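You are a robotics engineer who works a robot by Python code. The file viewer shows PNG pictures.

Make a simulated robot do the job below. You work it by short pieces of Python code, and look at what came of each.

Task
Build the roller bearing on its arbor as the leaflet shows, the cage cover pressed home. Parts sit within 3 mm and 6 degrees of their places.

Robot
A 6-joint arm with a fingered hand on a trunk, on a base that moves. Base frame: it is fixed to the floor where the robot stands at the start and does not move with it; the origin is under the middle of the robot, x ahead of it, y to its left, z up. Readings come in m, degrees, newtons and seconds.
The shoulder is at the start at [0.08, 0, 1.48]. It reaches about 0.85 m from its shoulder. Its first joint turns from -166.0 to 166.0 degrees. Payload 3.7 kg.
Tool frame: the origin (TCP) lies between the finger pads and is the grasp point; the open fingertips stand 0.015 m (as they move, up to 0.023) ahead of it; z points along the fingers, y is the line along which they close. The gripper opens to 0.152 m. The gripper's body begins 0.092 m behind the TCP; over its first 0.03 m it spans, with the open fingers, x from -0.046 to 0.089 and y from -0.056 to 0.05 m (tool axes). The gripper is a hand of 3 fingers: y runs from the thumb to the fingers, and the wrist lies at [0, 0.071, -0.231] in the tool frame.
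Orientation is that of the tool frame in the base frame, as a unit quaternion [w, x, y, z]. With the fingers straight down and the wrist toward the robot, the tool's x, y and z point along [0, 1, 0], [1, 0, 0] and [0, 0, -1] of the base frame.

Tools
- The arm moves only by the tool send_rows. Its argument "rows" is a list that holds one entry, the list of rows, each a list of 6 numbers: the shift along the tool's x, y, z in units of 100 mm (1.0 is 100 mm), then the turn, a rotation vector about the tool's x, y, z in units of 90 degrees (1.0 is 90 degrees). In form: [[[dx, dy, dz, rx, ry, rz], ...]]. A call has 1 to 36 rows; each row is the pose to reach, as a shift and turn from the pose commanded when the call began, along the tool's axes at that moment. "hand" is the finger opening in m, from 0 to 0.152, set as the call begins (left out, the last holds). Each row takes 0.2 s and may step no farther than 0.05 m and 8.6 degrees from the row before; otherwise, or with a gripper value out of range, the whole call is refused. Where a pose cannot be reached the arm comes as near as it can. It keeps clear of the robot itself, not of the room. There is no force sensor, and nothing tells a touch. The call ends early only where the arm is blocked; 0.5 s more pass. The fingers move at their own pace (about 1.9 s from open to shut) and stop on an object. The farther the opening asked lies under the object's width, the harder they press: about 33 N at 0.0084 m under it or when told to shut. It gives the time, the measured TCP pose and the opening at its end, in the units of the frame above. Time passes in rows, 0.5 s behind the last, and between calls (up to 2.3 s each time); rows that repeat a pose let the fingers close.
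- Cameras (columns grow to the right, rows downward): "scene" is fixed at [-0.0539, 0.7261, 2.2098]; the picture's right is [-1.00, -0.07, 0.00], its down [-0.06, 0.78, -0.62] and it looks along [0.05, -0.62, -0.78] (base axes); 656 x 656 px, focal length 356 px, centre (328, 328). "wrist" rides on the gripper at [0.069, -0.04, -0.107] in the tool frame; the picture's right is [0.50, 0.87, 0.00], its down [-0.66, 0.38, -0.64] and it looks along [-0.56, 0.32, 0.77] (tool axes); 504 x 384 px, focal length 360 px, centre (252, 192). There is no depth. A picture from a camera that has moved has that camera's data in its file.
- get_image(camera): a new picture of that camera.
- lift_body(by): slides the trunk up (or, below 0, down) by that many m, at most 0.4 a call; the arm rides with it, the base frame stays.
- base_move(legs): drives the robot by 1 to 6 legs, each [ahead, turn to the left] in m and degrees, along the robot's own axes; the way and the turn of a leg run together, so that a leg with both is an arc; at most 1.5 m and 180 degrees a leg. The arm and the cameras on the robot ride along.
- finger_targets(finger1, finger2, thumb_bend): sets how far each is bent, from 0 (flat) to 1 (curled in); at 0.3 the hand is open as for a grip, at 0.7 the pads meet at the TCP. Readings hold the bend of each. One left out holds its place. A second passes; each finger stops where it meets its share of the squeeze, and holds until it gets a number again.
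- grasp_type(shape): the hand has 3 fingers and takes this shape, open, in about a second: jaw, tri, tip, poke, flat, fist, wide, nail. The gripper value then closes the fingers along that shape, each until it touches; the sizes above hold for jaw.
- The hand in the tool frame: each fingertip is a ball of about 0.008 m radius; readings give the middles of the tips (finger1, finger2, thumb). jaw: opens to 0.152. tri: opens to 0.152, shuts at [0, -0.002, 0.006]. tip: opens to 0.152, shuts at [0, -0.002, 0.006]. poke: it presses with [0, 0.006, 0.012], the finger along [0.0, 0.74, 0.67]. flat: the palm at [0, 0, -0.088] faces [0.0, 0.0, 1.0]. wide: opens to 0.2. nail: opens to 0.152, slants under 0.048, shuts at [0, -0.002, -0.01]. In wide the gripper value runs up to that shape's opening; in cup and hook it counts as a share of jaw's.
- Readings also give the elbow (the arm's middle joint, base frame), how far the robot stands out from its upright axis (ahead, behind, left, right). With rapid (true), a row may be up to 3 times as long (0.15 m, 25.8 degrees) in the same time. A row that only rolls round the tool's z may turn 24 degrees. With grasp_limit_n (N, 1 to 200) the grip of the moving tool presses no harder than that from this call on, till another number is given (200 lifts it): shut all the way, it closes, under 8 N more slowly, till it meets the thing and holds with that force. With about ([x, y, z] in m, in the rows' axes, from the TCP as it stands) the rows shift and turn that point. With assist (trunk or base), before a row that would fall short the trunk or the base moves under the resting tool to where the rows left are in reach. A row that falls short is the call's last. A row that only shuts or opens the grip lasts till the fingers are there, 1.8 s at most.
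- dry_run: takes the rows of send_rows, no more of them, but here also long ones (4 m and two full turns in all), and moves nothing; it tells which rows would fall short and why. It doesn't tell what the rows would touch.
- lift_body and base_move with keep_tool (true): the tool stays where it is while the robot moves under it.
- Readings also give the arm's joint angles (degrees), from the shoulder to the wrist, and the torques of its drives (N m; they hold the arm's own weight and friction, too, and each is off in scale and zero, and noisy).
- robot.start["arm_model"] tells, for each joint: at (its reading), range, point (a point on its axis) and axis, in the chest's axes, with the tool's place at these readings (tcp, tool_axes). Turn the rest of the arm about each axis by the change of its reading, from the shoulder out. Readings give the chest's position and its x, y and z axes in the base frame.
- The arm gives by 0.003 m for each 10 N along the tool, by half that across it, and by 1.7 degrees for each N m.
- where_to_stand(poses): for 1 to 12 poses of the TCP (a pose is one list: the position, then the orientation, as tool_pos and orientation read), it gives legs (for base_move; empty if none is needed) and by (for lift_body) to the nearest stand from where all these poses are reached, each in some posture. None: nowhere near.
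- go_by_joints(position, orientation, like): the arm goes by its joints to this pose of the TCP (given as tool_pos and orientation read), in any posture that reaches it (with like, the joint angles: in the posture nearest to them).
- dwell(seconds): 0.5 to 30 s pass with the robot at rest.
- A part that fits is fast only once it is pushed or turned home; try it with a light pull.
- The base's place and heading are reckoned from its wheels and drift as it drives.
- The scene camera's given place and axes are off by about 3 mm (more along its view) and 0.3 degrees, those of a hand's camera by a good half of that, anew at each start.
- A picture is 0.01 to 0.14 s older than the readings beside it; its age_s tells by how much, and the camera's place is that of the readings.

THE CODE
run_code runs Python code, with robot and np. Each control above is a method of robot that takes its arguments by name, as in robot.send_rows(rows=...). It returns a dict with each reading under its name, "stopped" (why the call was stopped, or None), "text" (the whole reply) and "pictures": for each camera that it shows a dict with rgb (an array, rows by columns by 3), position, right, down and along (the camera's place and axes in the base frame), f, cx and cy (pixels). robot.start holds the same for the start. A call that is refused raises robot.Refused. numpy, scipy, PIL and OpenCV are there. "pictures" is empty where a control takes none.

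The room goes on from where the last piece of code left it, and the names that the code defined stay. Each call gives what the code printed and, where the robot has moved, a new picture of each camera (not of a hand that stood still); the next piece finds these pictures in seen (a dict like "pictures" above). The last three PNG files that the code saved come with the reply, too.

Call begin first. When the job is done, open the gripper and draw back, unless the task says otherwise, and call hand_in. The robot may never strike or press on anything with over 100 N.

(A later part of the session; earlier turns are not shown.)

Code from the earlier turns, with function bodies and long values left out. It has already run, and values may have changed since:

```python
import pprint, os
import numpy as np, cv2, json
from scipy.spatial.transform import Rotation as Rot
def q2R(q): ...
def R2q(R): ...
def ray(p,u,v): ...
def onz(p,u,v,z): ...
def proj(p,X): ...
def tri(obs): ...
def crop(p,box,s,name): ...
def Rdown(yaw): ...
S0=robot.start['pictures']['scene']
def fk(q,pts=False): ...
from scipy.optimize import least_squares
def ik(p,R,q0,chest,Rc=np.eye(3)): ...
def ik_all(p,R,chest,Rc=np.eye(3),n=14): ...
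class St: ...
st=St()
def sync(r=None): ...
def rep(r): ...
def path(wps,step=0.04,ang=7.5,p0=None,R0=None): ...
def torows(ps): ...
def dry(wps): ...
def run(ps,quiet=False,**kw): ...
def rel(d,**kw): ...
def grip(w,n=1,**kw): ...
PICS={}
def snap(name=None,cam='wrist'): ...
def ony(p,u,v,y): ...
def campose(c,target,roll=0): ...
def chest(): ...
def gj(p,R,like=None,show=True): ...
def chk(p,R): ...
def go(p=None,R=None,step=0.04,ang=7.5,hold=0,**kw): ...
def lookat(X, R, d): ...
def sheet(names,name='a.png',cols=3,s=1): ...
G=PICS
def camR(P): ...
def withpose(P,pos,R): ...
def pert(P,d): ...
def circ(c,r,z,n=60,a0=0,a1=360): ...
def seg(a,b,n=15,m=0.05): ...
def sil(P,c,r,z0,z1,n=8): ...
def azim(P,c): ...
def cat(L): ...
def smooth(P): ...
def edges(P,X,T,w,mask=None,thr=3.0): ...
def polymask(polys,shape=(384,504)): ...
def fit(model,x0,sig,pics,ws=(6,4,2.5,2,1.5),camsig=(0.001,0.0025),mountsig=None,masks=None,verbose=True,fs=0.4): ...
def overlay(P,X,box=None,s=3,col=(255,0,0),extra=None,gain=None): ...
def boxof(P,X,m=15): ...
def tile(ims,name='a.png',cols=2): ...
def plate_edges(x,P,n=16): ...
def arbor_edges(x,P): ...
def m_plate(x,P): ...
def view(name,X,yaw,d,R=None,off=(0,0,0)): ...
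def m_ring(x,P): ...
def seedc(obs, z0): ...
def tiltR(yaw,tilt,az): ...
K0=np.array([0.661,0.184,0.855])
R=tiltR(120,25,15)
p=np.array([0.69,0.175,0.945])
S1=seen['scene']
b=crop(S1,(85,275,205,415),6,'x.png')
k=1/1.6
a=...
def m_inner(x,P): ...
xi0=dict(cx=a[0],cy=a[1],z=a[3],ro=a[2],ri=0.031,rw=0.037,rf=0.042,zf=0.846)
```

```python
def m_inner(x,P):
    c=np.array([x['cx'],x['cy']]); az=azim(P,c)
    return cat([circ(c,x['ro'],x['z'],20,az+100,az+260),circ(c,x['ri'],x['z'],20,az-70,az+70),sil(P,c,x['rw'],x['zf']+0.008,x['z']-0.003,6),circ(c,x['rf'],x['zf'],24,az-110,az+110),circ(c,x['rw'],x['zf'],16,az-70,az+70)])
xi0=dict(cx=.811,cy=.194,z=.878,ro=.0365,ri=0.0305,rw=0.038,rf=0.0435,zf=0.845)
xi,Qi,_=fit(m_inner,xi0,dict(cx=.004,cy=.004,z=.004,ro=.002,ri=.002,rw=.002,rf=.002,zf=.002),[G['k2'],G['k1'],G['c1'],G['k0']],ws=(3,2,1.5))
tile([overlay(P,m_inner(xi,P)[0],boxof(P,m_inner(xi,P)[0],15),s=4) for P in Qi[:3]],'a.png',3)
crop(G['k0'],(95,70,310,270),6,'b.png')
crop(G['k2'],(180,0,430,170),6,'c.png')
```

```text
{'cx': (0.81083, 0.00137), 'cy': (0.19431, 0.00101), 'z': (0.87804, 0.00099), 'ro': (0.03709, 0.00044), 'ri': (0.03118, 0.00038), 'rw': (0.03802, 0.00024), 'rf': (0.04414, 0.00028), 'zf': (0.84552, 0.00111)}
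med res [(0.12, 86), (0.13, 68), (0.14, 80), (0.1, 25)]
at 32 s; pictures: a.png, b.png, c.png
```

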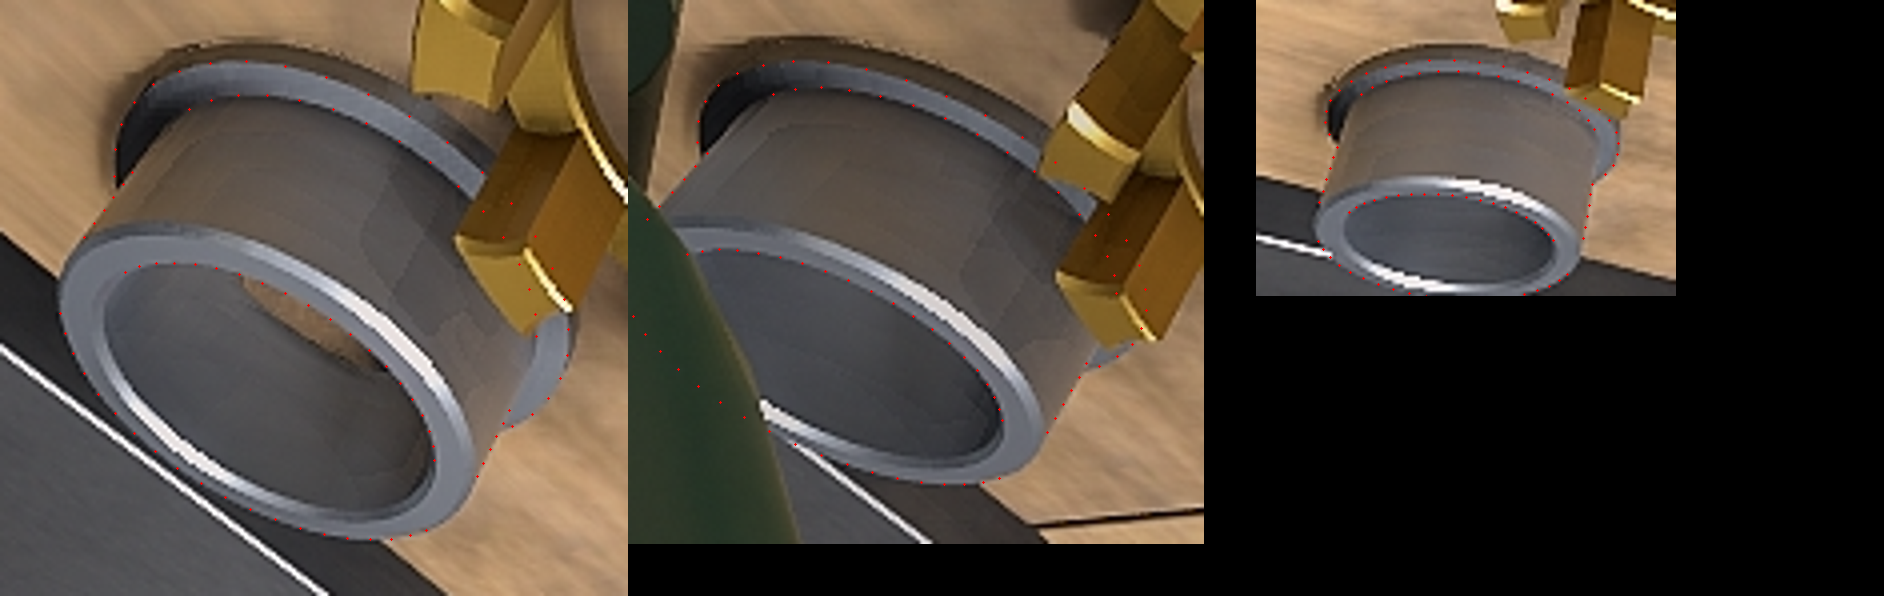

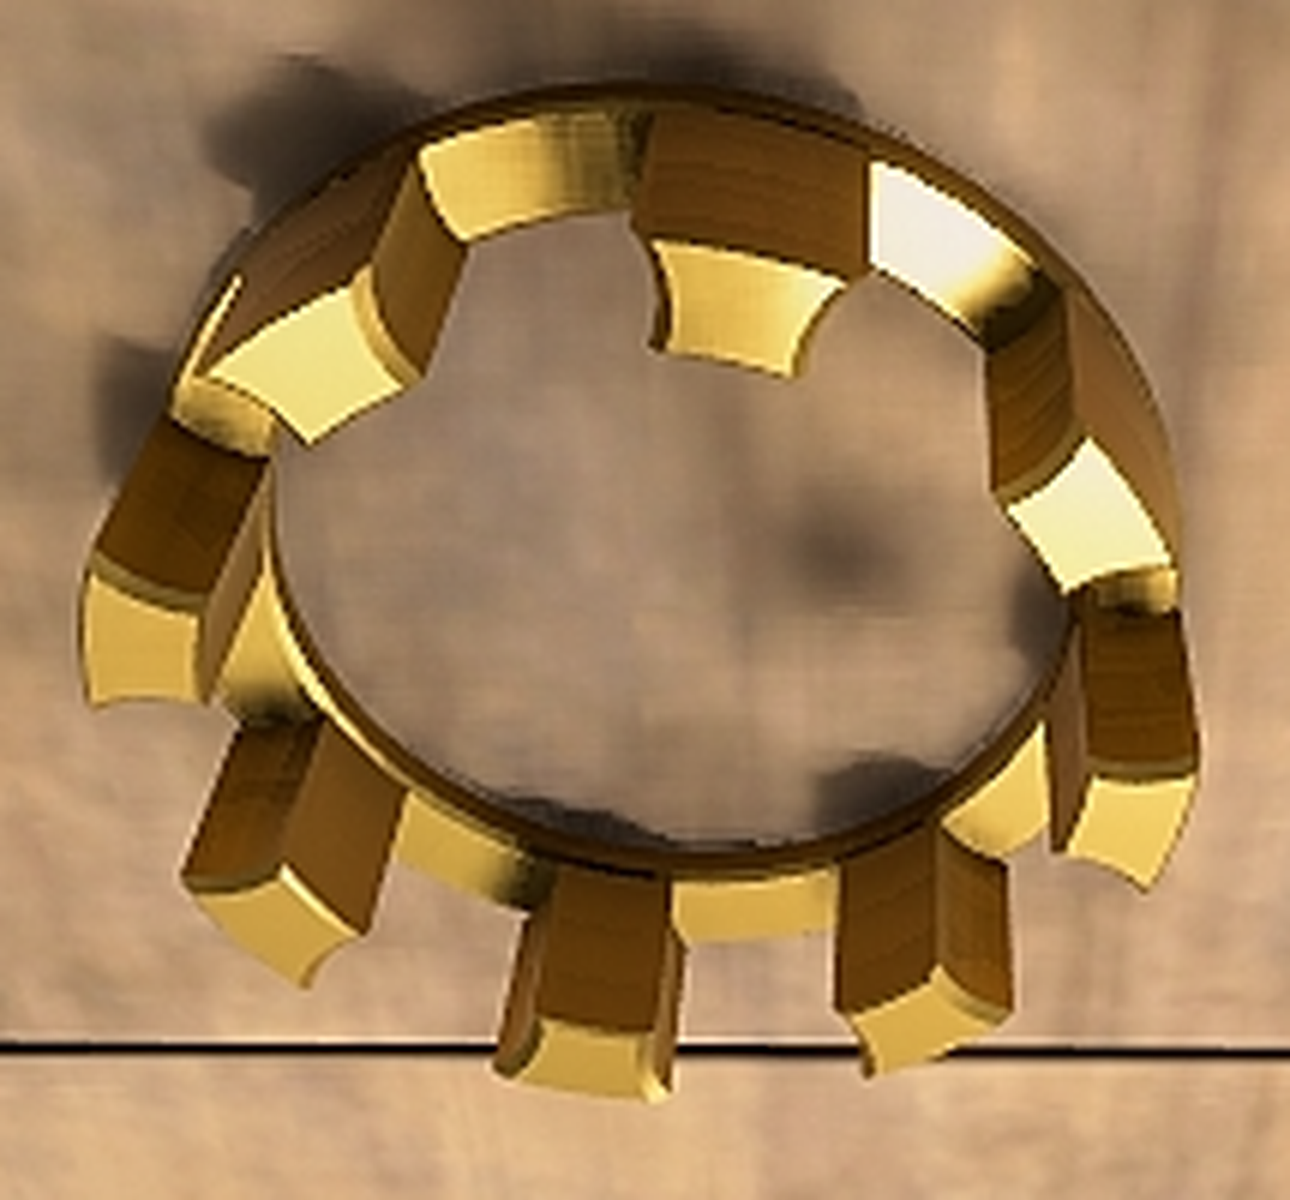

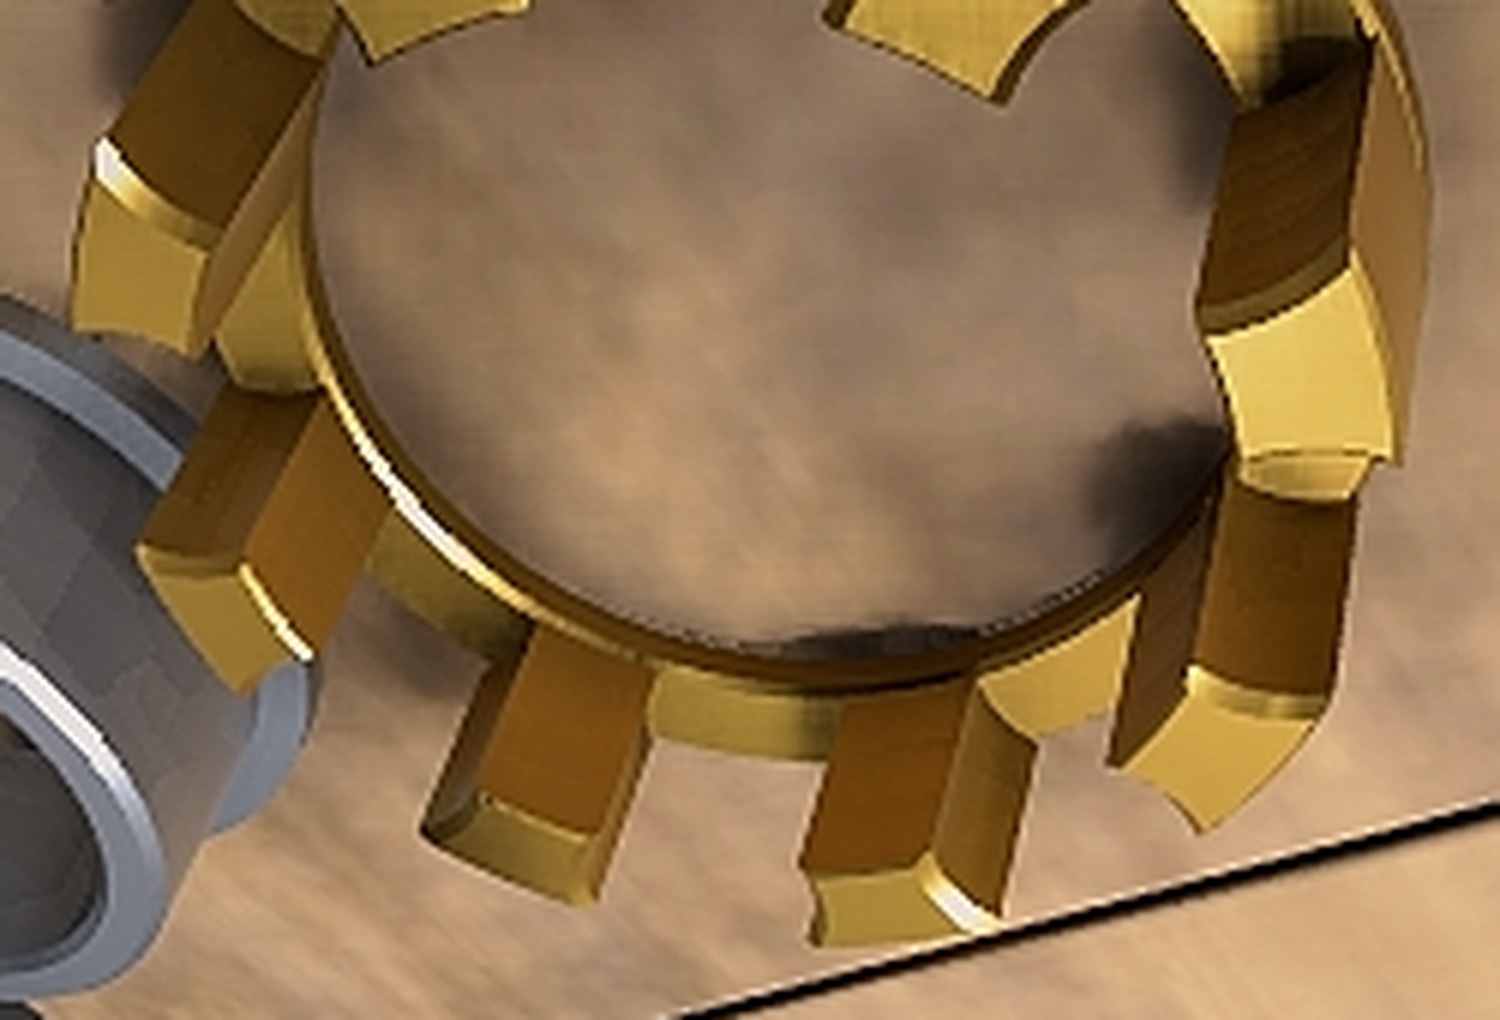

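```python
def k0px(u,v): return (95+u/6,70+v/6)
outc=[k0px(*p) for p in ((652,240),(845,282),(1090,437),(1168,565),(1192,783),(1145,888),(205,378),(352,282),(90,578),(92,705),(195,893),(308,988),(515,1080),(660,1100),(875,1075),(997,1018))]
innc=[k0px(*p) for p in ((668,347),(790,376),(1007,510),(1065,592),(1100,782),(1065,850),(310,443),(405,383),(198,615),(200,700),(283,872),(350,932),(540,1020),(645,1035),(850,1015),(938,970))]
for z in (0.865,0.87,0.875):
    for pts in (outc,innc):
        X=np.array([onz(G['k0'],u,v,z)[:2] for u,v in pts]); r=least_squares(lambda v:np.linalg.norm(X-v[:2],axis=1)-v[2],[.66,.18,.05]); 
        an=np.degrees(np.arctan2(*(X-r.x[:2]).T[::-1])); print(z,r.x,np.sort(an%45).round(1))
def pocket_ang(r,rp,rk): return np.degrees(np.arccos(np.clip((r*r+rp*rp-rk*rk)/(2*r*rp),-1,1)))
def cage_edges(x,P,base=True,n=5,rim=True):
    c=np.array([x['cx'],x['cy']]); L=[]; az=azim(P,c)
    ao=pocket_ang(x['ro'],x['rp'],x['rk']); ai=pocket_ang(x['ri'],x['rp'],x['rk'])
    for k in range(8):
        a=x['ph']+45*k   # pocket centre angle
        L.append(circ(c,x['ro'],x['zt'],n,a+ao+1,a+45-ao-1)); L.append(circ(c,x['ri'],x['zt'],n,a+ai+1,a+45-ai-1))
        pc=c+x['rp']*np.array([np.cos(np.radians(a)),np.sin(np.radians(a))])
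        for s in(-1,1): L.append(circ(pc,x['rk'],x['zt'],4,a+s*75,a+s*115))
        if base:
            L.append(circ(c,x['rob'],x['zb'],3,a-5,a+5)); L.append(circ(c,x['rib'],x['zb'],3,a-5,a+5))
    return L
def m_cage(x,P): return cat(cage_edges(x,P))
```

```text
0.865 [0.672  0.1987 0.0584] [ 3.4  4.6  5.   5.   5.4  5.5  6.   6.  32.3 32.4 32.6 32.6 32.7 32.7 33.4 33.5]
0.865 [0.6718 0.1985 0.0474] [ 2.   2.7  2.8  3.3  3.5  3.7  3.8  5.1 33.4 33.6 34.1 34.2 34.3 34.3 34.4 34.7]
0.87 [0.6719 0.1944 0.0567] [ 3.4  4.6  5.   5.   5.4  5.5  6.   6.  32.3 32.4 32.6 32.6 32.7 32.7 33.4 33.5]
0.87 [0.6717 0.1942 0.0461] [ 2.   2.7  2.8  3.3  3.5  3.7  3.8  5.1 33.4 33.6 34.1 34.2 34.3 34.3 34.4 34.7]
0.875 [0.6718 0.1902 0.0551] [ 3.4  4.6  5.   5.   5.4  5.5  6.   6.  32.3 32.4 32.6 32.6 32.7 32.7 33.4 33.5]
0.875 [0.6716 0.19   0.0447] [ 2.   2.7  2.8  3.3  3.5  3.7  3.8  5.1 33.4 33.6 34.1 34.2 34.3 34.3 34.4 34.7]
at 32 s; pictures: none, as the robot has not moved
```

```python
xk0=dict(cx=.6718,cy=.1943,ph=19,ro=.0567,ri=.046,zt=.870,rp=.0495,rk=.0135,rob=.0563,rib=.0462,zb=.845)
sk=dict(cx=.003,cy=.003,ph=2,ro=.002,ri=.002,zt=.003,rp=.002,rk=.002,rob=.002,rib=.002,zb=.003)
xk,Qk,_=fit(m_cage,xk0,sk,[G['k0'],G['k1'],G['k2'],G['c2'],G['c0']],ws=(5,3,2,1.5,1.5))
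tile([overlay(P,m_cage(xk,P)[0],boxof(P,m_cage(xk,P)[0],15),s=4) for P in Qk[:4]],'a.png',2)
```

```text
{'cx': (0.67222, 0.0007), 'cy': (0.19305, 0.00095), 'ph': (18.74284, 0.10914), 'ro': (0.05614, 0.00029), 'ri': (0.04538, 0.00023), 'zt': (0.87178, 0.00092), 'rp': (0.05072, 0.00039), 'rk': (0.01391, 9e-05), 'rob': (0.05594, 0.0003), 'rib': (0.04586, 0.00025), 'zb': (0.84515, 0.00104)}
med res [(0.16, 185), (0.73, 67), (0.69, 38), (0.2, 121), (0.26, 182)]
at 32 s; pictures: none, as the robot has not moved
```

View /workdir/runs/start0/a.png

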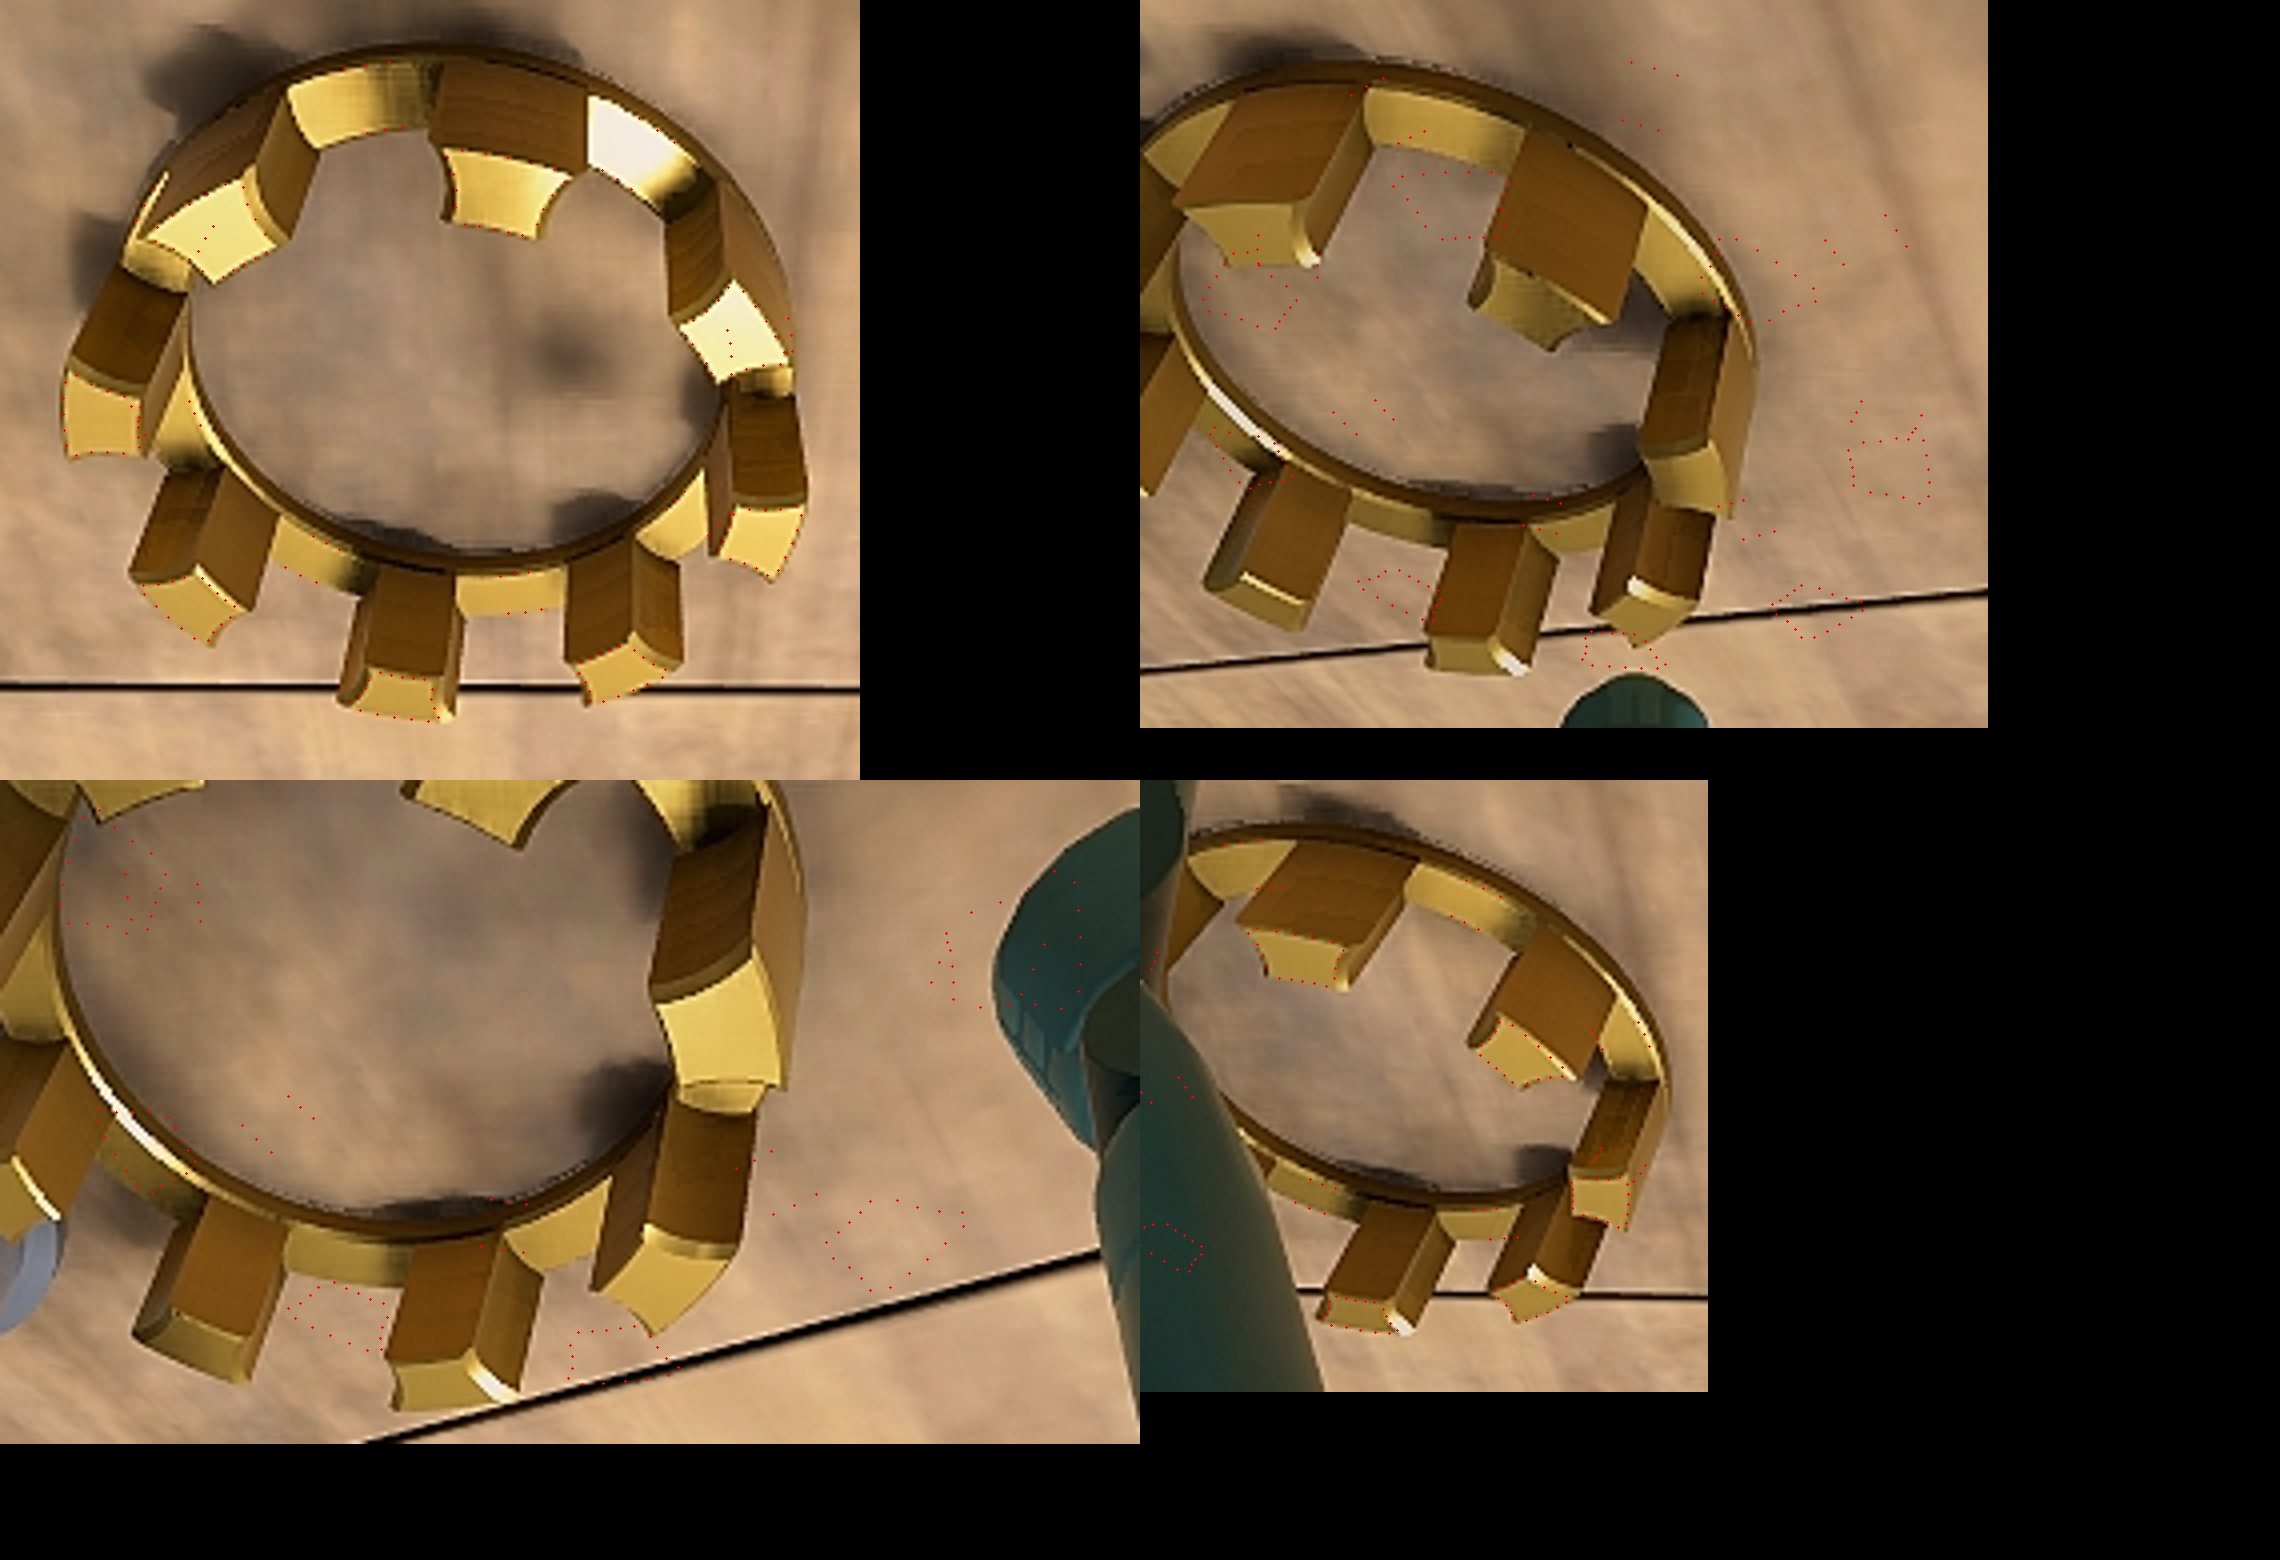

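```python
tips=np.array(st.last['fingertips'])
ps=path([(G['k1']['cmd'][0],G['k1']['cmd'][1]),(G['k2']['cmd'][0],G['k2']['cmd'][1])],p0=G['k0']['cmd'][0],R0=G['k0']['cmd'][1])
for p,R in [G['k0']['cmd']]+ps: print(np.round([p+R@t for t in tips],3).tolist())
print(sorted(os.listdir('pics')))
a=crop(S0,(95,295,275,455),5,'a.png');b=crop(S1,(95,295,275,455),5,'a.png')
tile([a,b],'a.png')
for dx in (0.025,):
    X=np.array([onz(G['k2'],180+u/6,v/6,0.8718)[:2] for u,v in ((95,178),(75,330),(140,550),(243,690),(440,840),(580,900),(822,940),(985,925),(1200,828),(1315,718),(1388,458),(1352,265))]); r=least_squares(lambda v:np.linalg.norm(X-v[:2],axis=1)-v[2],[.66,.18,.05]); 
    an=np.degrees(np.arctan2(*(X-r.x[:2]).T[::-1])); print(r.x,np.sort(an%45).round(1))
```

```text
[[0.59, 0.072, 0.93], [0.639, 0.209, 0.929], [0.733, 0.097, 0.929]]
[[0.579, 0.078, 0.918], [0.643, 0.209, 0.924], [0.725, 0.088, 0.925]]
[[0.57, 0.085, 0.907], [0.647, 0.208, 0.919], [0.715, 0.078, 0.921]]
[[0.562, 0.092, 0.896], [0.651, 0.205, 0.915], [0.704, 0.069, 0.916]]
[[0.554, 0.099, 0.885], [0.654, 0.202, 0.911], [0.692, 0.061, 0.911]]
[[0.574, 0.125, 0.891], [0.68, 0.218, 0.929], [0.706, 0.074, 0.924]]
[[0.594, 0.151, 0.898], [0.705, 0.233, 0.947], [0.72, 0.088, 0.937]]
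[[0.616, 0.177, 0.905], [0.729, 0.247, 0.965], [0.733, 0.102, 0.949]]
['000_scene.json', '000_scene.png', '000_wrist.json', '000_wrist.png', '001_scene.json', '001_scene.png', '001_wrist.json', '001_wrist.png', '003_scene.json', '003_scene.png', '003_wrist.json', '003_wrist.png', '005_wrist.json', '005_wrist.png', '006_scene.json', '006_scene.png', '006_wrist.json', '006_wrist.png', '008_scene.json', '008_scene.png', '008_wrist.json', '008_wrist.png', '009_wrist.json', '009_wrist.png', '011_wrist.json', '011_wrist.png', '012_scene.json', '012_scene.png', '012_wrist.json', '012_wrist.png', '014_wrist.json', '014_wrist.png', '015_scene.json', '015_scene.png', '015_wrist.json', '015_wrist.png', '017_wrist.json', '017_wrist.png', '019_wrist.json', '019_wrist.png', '021_wrist.json', '021_wrist.png', '023_wrist.json', '023_wrist.png', '025_wrist.json', '025_wrist.png', '026_scene.json', '026_scene.png', '026_wrist.json', '026_wrist.png', '028_wrist.json', '028_wrist.png', '030_wrist.json', '030_wrist.png', '032_wrist.json', '032_wrist.png', '034_wrist.json', '034_wrist.png', '036_wrist.json', '036_wrist.png', '037_scene.json', '037_scene.png', '037_wrist.json', '037_wrist.png', '039_scene.json', '039_scene.png', '039_wrist.json', '039_wrist.png', '042_scene.json', '042_scene.png', '042_wrist.json', '042_wrist.png', '044_wrist.json', '044_wrist.png', '046_wrist.json', '046_wrist.png', '048_wrist.json', '048_wrist.png', '049_scene.json', '049_scene.png', '049_wrist.json', '049_wrist.png']
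[0.7001 0.1923 0.0555] [ 4.5  4.8  5.7  5.8  6.   6.1 31.4 32.4 32.5 33.1 33.7 34.5]
at 32 s; pictures: a.png
```

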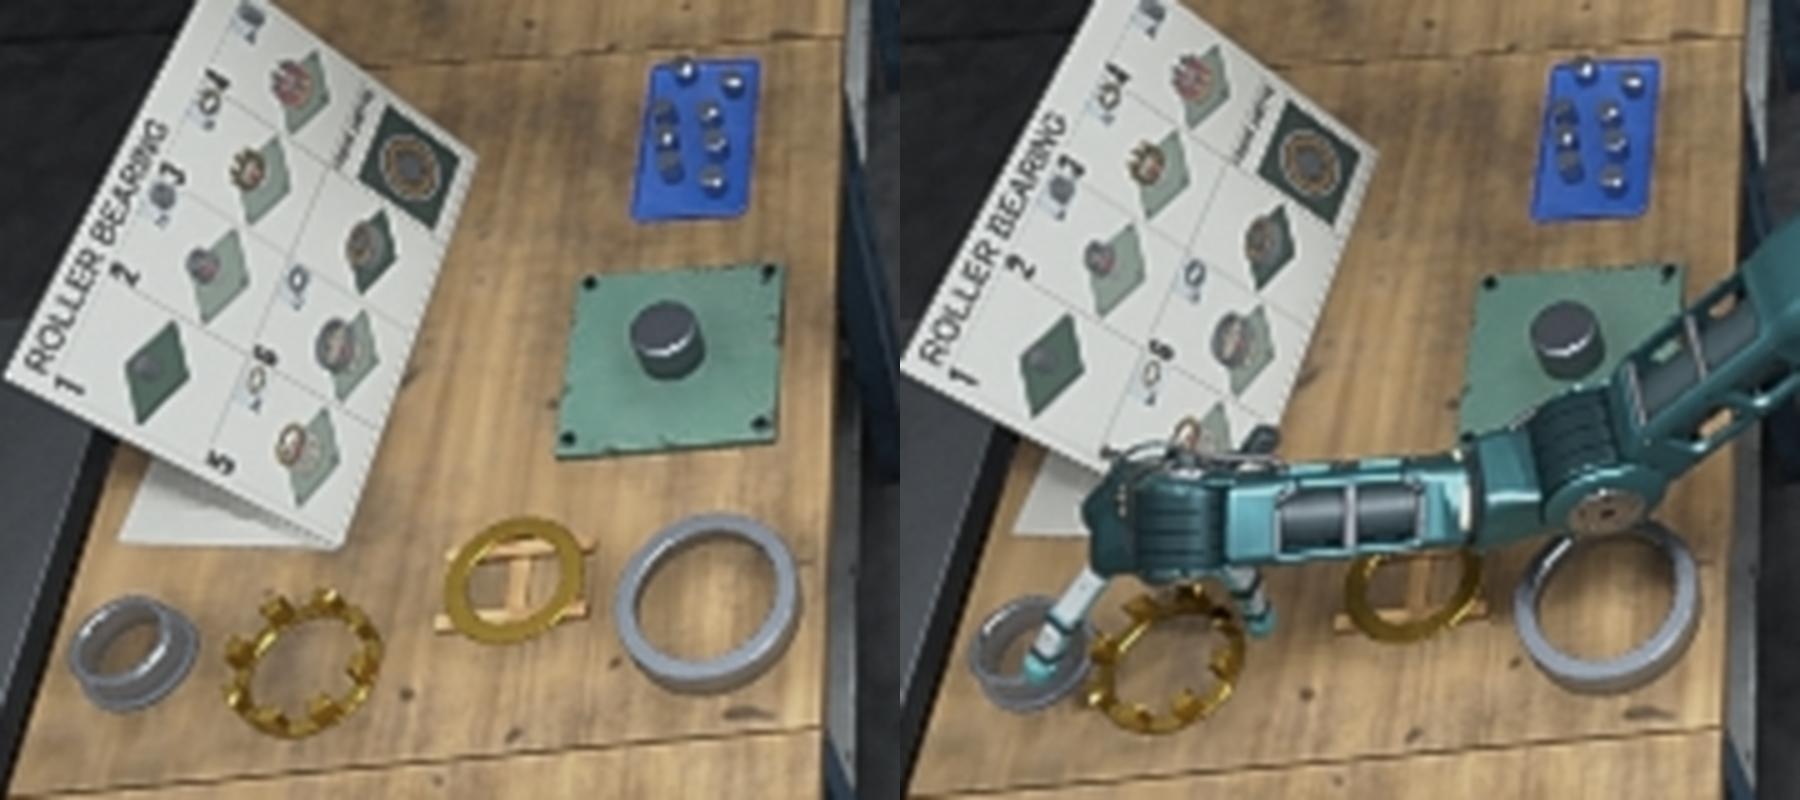

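```python
from scipy.spatial import ConvexHull
LEAF=np.array([(0.692,0.086,0.84),(0.706,-0.332,0.84),(0.853,0.092,1.095),(0.865,-0.326,1.095),(0.881,0.099,0.84),(0.895,-0.32,0.84)])
LEQ=ConvexHull(LEAF).equations
def handpts(w=None):
    w=st.last['opening'] if w is None else w; rt=w/2+0.008; L=[]
    for a in (30,150,270):
        d=np.array([np.cos(np.radians(a)),np.sin(np.radians(a)),0])
        for r_,z_ in ((rt,0.006),(rt+0.004,-0.02),(max(rt+0.004,0.05),-0.045),(max(rt*0.7,0.05),-0.07),(0.045,-0.09)): L.append(np.r_[d*r_+[0,0,z_],0.012])
    for x in(-0.046,0.089):
        for y in(-0.056,0.05):
            for z in(-0.092,-0.141): L.append([x,y,z,0])
    L+=[[0,0.071,-0.231,0.06],[0,0.03,-0.18,0.06]]
    return np.array(L)
def leafclear(p,R,w=None):
    H=handpts(w); X=p+H[:,:3]@R.T
    return ((X@LEQ[:,:3].T+LEQ[:,3]).max(1)-H[:,3]).min()
def go(p=None,R=None,step=0.04,ang=7.5,hold=0,minclear=0.012,q4min=16,**kw):
    ps=path([(st.p if p is None else p,R)],step,ang)
    c,Rc=chest(); q=np.array(st.last['joint angles'])
    for pp,RR in ps:
        q,e=ik(pp,RR,q,c,Rc)
        if e>1e-3 or q[3]<q4min: raise RuntimeError(f'precheck: unreachable {pp} q={np.round(q)} e={e}')
        cl=leafclear(pp,RR,max(kw.get('hand',0),st.last['opening']))
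        if cl<minclear: raise RuntimeError(f'precheck: leaflet clearance {cl} at {pp}')
    ps+= [ps[-1]]*hold
    return run(ps,**kw)
print([round(leafclear(*G[n]['cmd']),4) for n in('k0','k1','k2')])
go([0.66,0.18,0.96],None,hand=0.105,minclear=-0.01)
go([0.60,0.17,0.97],tiltR(165,12,15))
r=robot.base_move(legs=[[0.04,0]]); st.p=st.p+np.array([r['robot x, y, heading'][0]+0.0008,0,0]); rep(r); print(r['text'])
```

```text
[np.float64(0.0011), np.float64(0.0267), np.float64(0.0115)]
t 33.1 pos [0.6632 0.1824 0.9582] err mm [ 3.2  2.4 -1.8] rot err [-0.24 -0.01 -0.01] open 0.1215 q [-25.7, 43.3, 0.0, 76.9, -44.4, -90.7, -98.0]  
t 35.3 pos [0.5995 0.1709 0.9691] err mm [-0.5  0.9 -0.9] rot err [-0.25 -0.1   0.26] open 0.1029 q [-23.6, 36.1, 0.0, 97.6, -25.0, -88.1, -149.3]  
t 36.8 pos [0.6386 0.1714 0.9694] err mm [-1.8  1.4 -0.6] rot err [-0.17 -0.18  0.19] open 0.1029 q [-23.5, 36.1, 0.0, 97.5, -25.0, -88.1, -149.1]  
time_s: 36.8
tool_pos: [0.6386, 0.1714, 0.9694]
orientation: [0.097, -0.607, 0.788, -0.042]
opening: 0.1029
shape: jaw
bend: [0.42, 0.42, 0.44]
fingertips: [[0.0534, 0.0301, 0.0059], [-0.0532, 0.0297, 0.0056], [-0.0005, -0.0616, 0.0061]]
joint angles: [-23.5, 36.1, 0.0, 97.5, -25.0, -88.1, -149.1]
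joint torques: [-0.34, 14.89, -0.3, 5.24, -0.39, 0.7, -0.17]
elbow: [0.3285, 0.0934, 1.023]
trunk travel left (down, up): [-0.642, 0.198]
robot x, y, heading: [0.0396, -0.001, -0.0]
stands out: [0.673, 0.268, 0.304, 0.304]
chest position: [0.0388, -0.0006, 1.2813]
chest axes: [[1.0, 0.0002, 0.0013], [-0.0002, 1.0, -0.0001], [-0.0013, 0.0001, 1.0]]
at 37 s; pictures: scene, wrist
```

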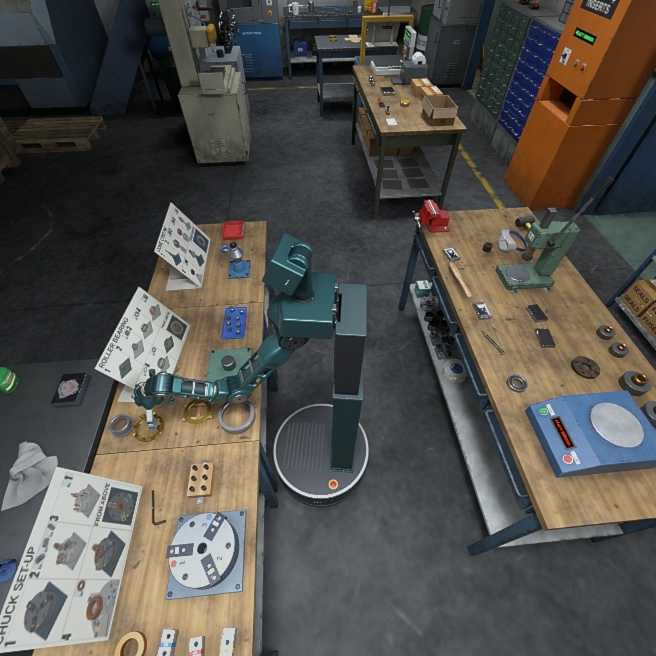

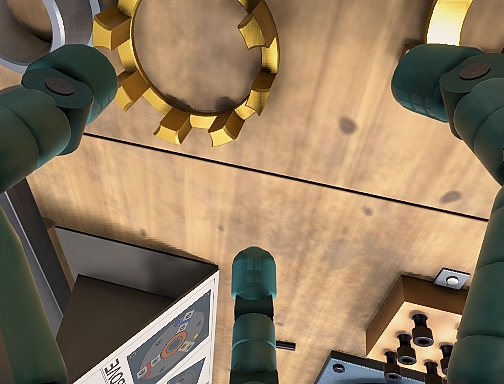

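```python
c,Rc=chest()
for ch in (1.2,1.15,1.1):
    for tilt in (10,12,14,16):
        for yaw in (178,):
            R=tiltR(yaw,tilt,15); o=[]
            for z in (0.867,0.92):
                q,e=ik([0.811,0.194,z],R,[-15,60,0,40,-10,-50,-160],[c[0],c[1],ch]); o+=[np.round(q),round(e,4),round(leafclear(np.array([0.811,0.194,z]),R,0.1),3)]
            print(ch,tilt,yaw,*o)
```

```text
1.2 10 178 [ -18.   73.    0.   13.  -21.  -37. -148.] 0.0123 0.004 [ -18.   78.    0.   13.  -19.  -43. -151.] 0.0065 0.005
1.2 12 178 [ -18.   72.    0.   13.  -22.  -36. -147.] 0.0077 0.003 [ -18.   78.    0.   13.  -19.  -42. -150.] 0.0016 0.004
1.2 14 178 [ -18.   72.    0.   13.  -23.  -35. -146.] 0.0031 0.002 [ -18.   71.    0.   28.  -18.  -48. -153.] 0.0 0.003
1.2 16 178 [ -18.   68.    0.   23.  -22.  -38. -148.] 0.0 0.001 [ -18.   67.    0.   36.  -17.  -50. -154.] 0.0 0.004
1.15 10 178 [ -18.   78.    0.   13.  -19.  -43. -151.] 0.0067 0.004 [ -18.   83.    0.   13.  -17.  -48. -153.] 0.0041 0.005
1.15 12 178 [ -18.   77.    0.   13.  -20.  -42. -150.] 0.0018 0.003 [ -18.   79.    0.   21.  -17.  -51. -154.] 0.0 0.004
1.15 14 178 [ -18.   71.    0.   27.  -18.  -47. -153.] 0.0 0.002 [ -18.   74.    0.   33.  -16.  -55. -156.] 0.0 0.003
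1.15 16 178 [ -18.   67.    0.   35.  -17.  -49. -153.] 0.0 0.001 [ -18.   70.    0.   40.  -16.  -56. -156.] 0.0 0.004
1.1 10 178 [ -18.   82.    0.   13.  -17.  -48. -153.] 0.0041 0.004 [ -18.   87.    0.   13.  -16.  -53. -155.] 0.0046 0.005
1.1 12 178 [ -18.   79.    0.   21.  -17.  -51. -154.] 0.0 0.003 [ -18.   84.    0.   20.  -16.  -55. -156.] 0.0 0.004
1.1 14 178 [ -18.   73.    0.   33.  -16.  -55. -156.] 0.0 0.002 [ -18.   78.    0.   33.  -15.  -60. -157.] 0.0 0.003
1.1 16 178 [ -18.   70.    0.   40.  -16.  -56. -156.] 0.0 0.001 [ -18.   75.    0.   40.  -15.  -61. -158.] 0.0 0.004
at 37 s; pictures: none, as the robot has not moved
```

```python
def handpts(w=None):
    w=st.last['opening'] if w is None else w; rt=w/2+0.008; L=[]
    for a in (30,150,270):
        d=np.array([np.cos(np.radians(a)),np.sin(np.radians(a)),0])
        for r_,z_ in ((rt,0.006),(rt+0.004,-0.02),(max(rt+0.004,0.05),-0.045),(max(rt*0.7,0.05),-0.07),(0.045,-0.09)): L.append(np.r_[d*r_+[0,0,z_],0.012])
    L+=[[0,0,-0.115,0.055],[0.069,-0.04,-0.11,0.021],[0.069,-0.04,-0.135,0.021],[0,0.071,-0.231,0.06],[0,0.03,-0.18,0.06]]
    return np.array(L)
Rg=tiltR(186,13,15)
go([0.70,0.21,0.935],Rg)
r=robot.lift_body(by=-0.16,keep_tool=True); rep(r); print(r['chest position'],r['elbow'])
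print(leafclear(np.array([0.811,0.194,0.867]),Rg,0.1))
go([0.795,0.21,0.925],hold=1)
P=snap('i0'); tile([overlay(P,m_inner(xi,P)[0],s=2.5)],'a.png')
```

```text
t 37.8 pos [0.7003 0.212  0.9341] err mm [ 0.3  2.  -0.9] rot err [-0.28  0.2   0.01] open 0.1029 q [-22.5, 41.9, 0.0, 76.6, -12.7, -67.2, -163.5]  
t 40.6 pos [0.7011 0.2122 0.9354] err mm [1.1 2.2 0.4] rot err [0.05 0.06 0.04] open 0.1029 q [-22.5, 57.2, 0.0, 83.0, -11.7, -88.3, -168.1]  
[0.0395, -0.0002, 1.1208] [0.4023, 0.1173, 0.9632]
0.008365779656864431
t 41.7 pos [0.7938 0.2103 0.9235] err mm [-1.2  0.3 -1.5] rot err [0.05 0.06 0.04] open 0.1029 q [-18.9, 72.9, 0.0, 42.2, -9.9, -63.3, -166.1]
at 42 s; pictures: scene, wrist, a.png
```

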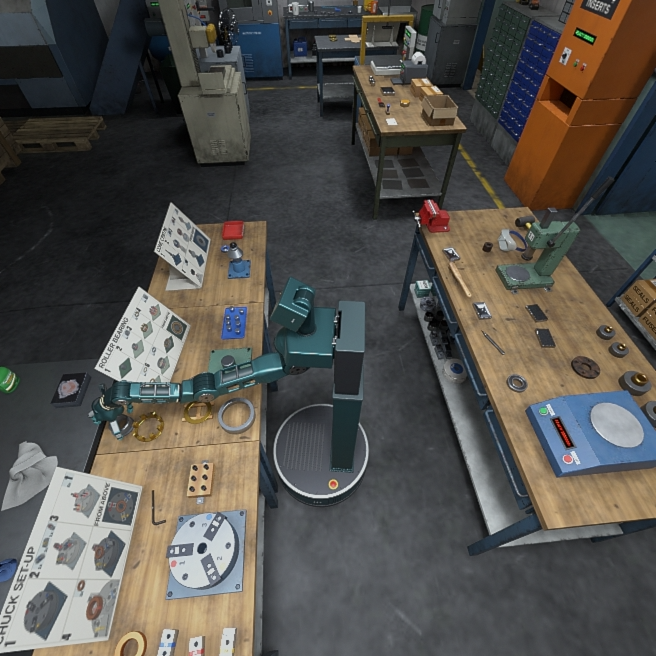

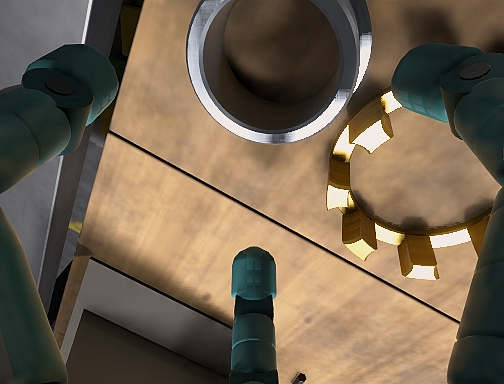

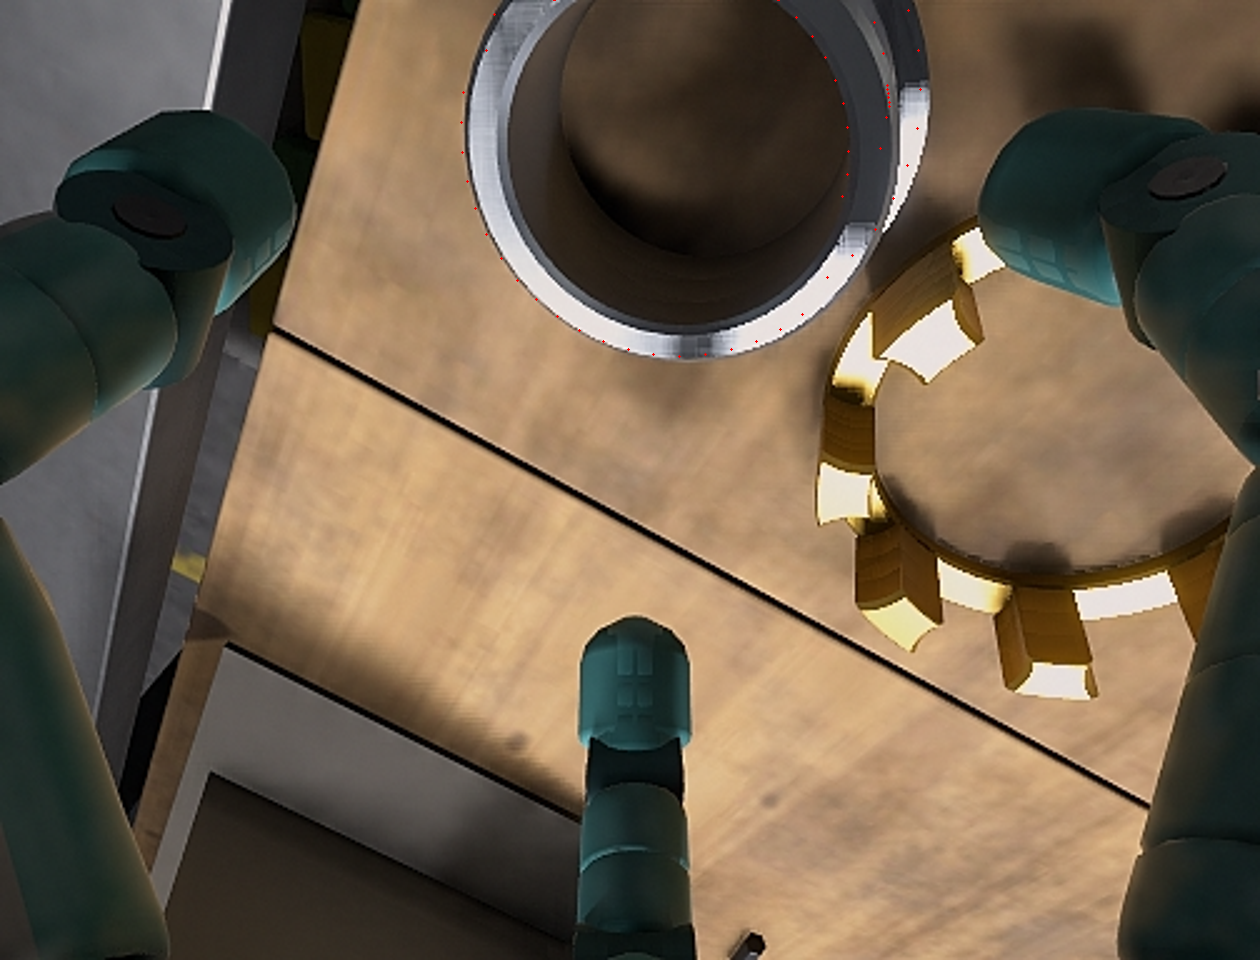

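```python
xi1,Qi,_=fit(m_inner,xi,dict(cx=.004,cy=.004),[PICS['i0']],ws=(3,2,1.5),camsig=None)
pg=np.array([xi1['cx'],xi1['cy'],0.862])-Rg[:,2]*0.006
go(pg+[0,0,0.045],minclear=0.005,step=0.015)
go(pg,minclear=0.005,step=0.01,hold=1)
P=snap('i1'); tile([overlay(P,m_inner(xi1,P)[0],s=2.5)],'a.png')
```

```text
{'cx': (0.81072, 0.00018), 'cy': (0.19454, 0.00014)}
med res [(0.59, 43)]
t 42.5 pos [0.81   0.1949 0.9133] err mm [0.6 0.7 0.5] rot err [0.05 0.06 0.04] open 0.1029 q [-17.0, 75.5, 0.0, 33.3, -8.7, -56.7, -167.0]  
t 44.0 pos [0.8111 0.1958 0.8692] err mm [1.7 1.6 1.4] rot err [ 0.06  0.05 -0.03] open 0.1029 q [-17.0, 72.1, 0.0, 31.4, -9.4, -51.5, -165.9]
at 44 s; pictures: scene, wrist, a.png
```

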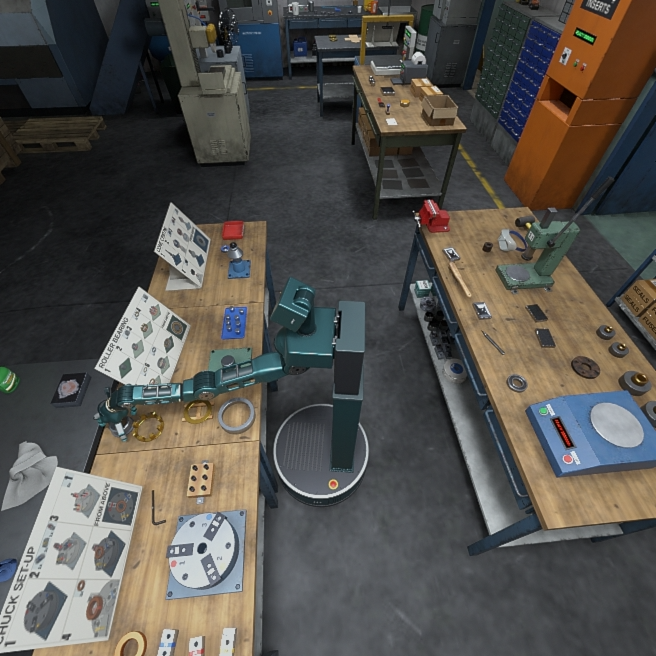

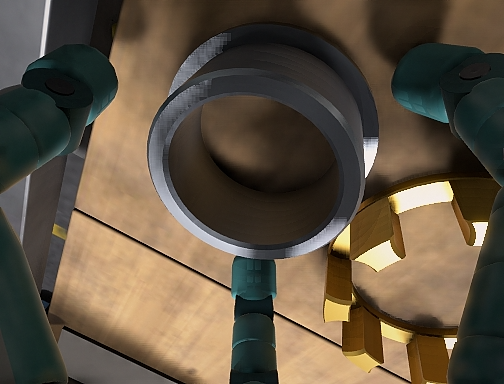

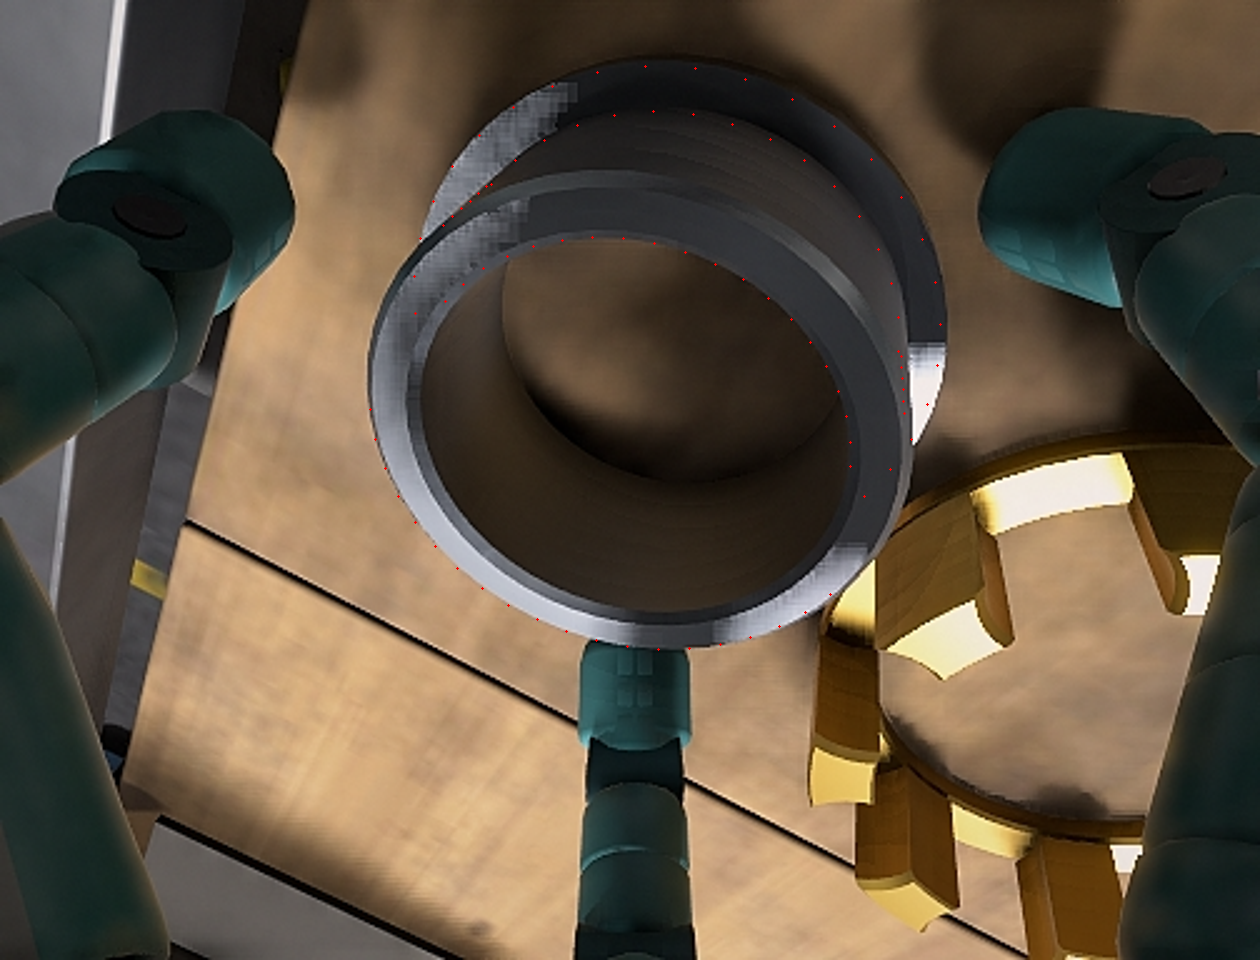

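```python
rel([0,0,-0.001],minclear=0.0)
r=grip(0.05,n=5,grasp_limit_n=25); print(r['fingertips'],r['bend'],r['joint torques'])
snap('i2')
r=rel([0,0,0.012],step=0.004,minclear=0.0); print(r['fingertips'],r['joint torques'])
snap('i3'); sheet(['i2','i3'],cols=2,s=1.8)
```

```text
t 44.5 pos [0.811  0.195  0.8671] err mm [1.6 0.8 0.3] rot err [-0.12  0.21  0.03] open 0.1029 q [-17.0, 72.1, 0.0, 31.2, -9.4, -51.2, -165.9]  
t 46.8 pos [0.811  0.1947 0.8671] err mm [1.6 0.5 0.3] rot err [-0.29  0.36  0.01] open 0.0714 q [-17.0, 72.5, 0.0, 30.5, -9.6, -51.2, -166.0]  
[[0.0402, 0.0234, 0.0058], [-0.0365, 0.0213, 0.0069], [-0.0002, -0.0419, 0.0059]] [0.5, 0.52, 0.51] [-0.89, 20.0, -0.42, 5.97, 0.0, 0.6, 0.1]
t 48.8 pos [0.811  0.1955 0.8798] err mm [1.6 1.3 1. ] rot err [-0.04  0.13  0.03] open 0.0705 q [-16.9, 72.5, 0.0, 33.2, -9.1, -53.5, -166.4]  
[[0.0389, 0.0221, 0.0057], [-0.0365, 0.0213, 0.0069], [0.0005, -0.0418, 0.0051]] [-0.4, 24.1, -0.45, 8.07, -0.19, 1.45, -0.14]
at 49 s; pictures: scene, wrist, a.png
```

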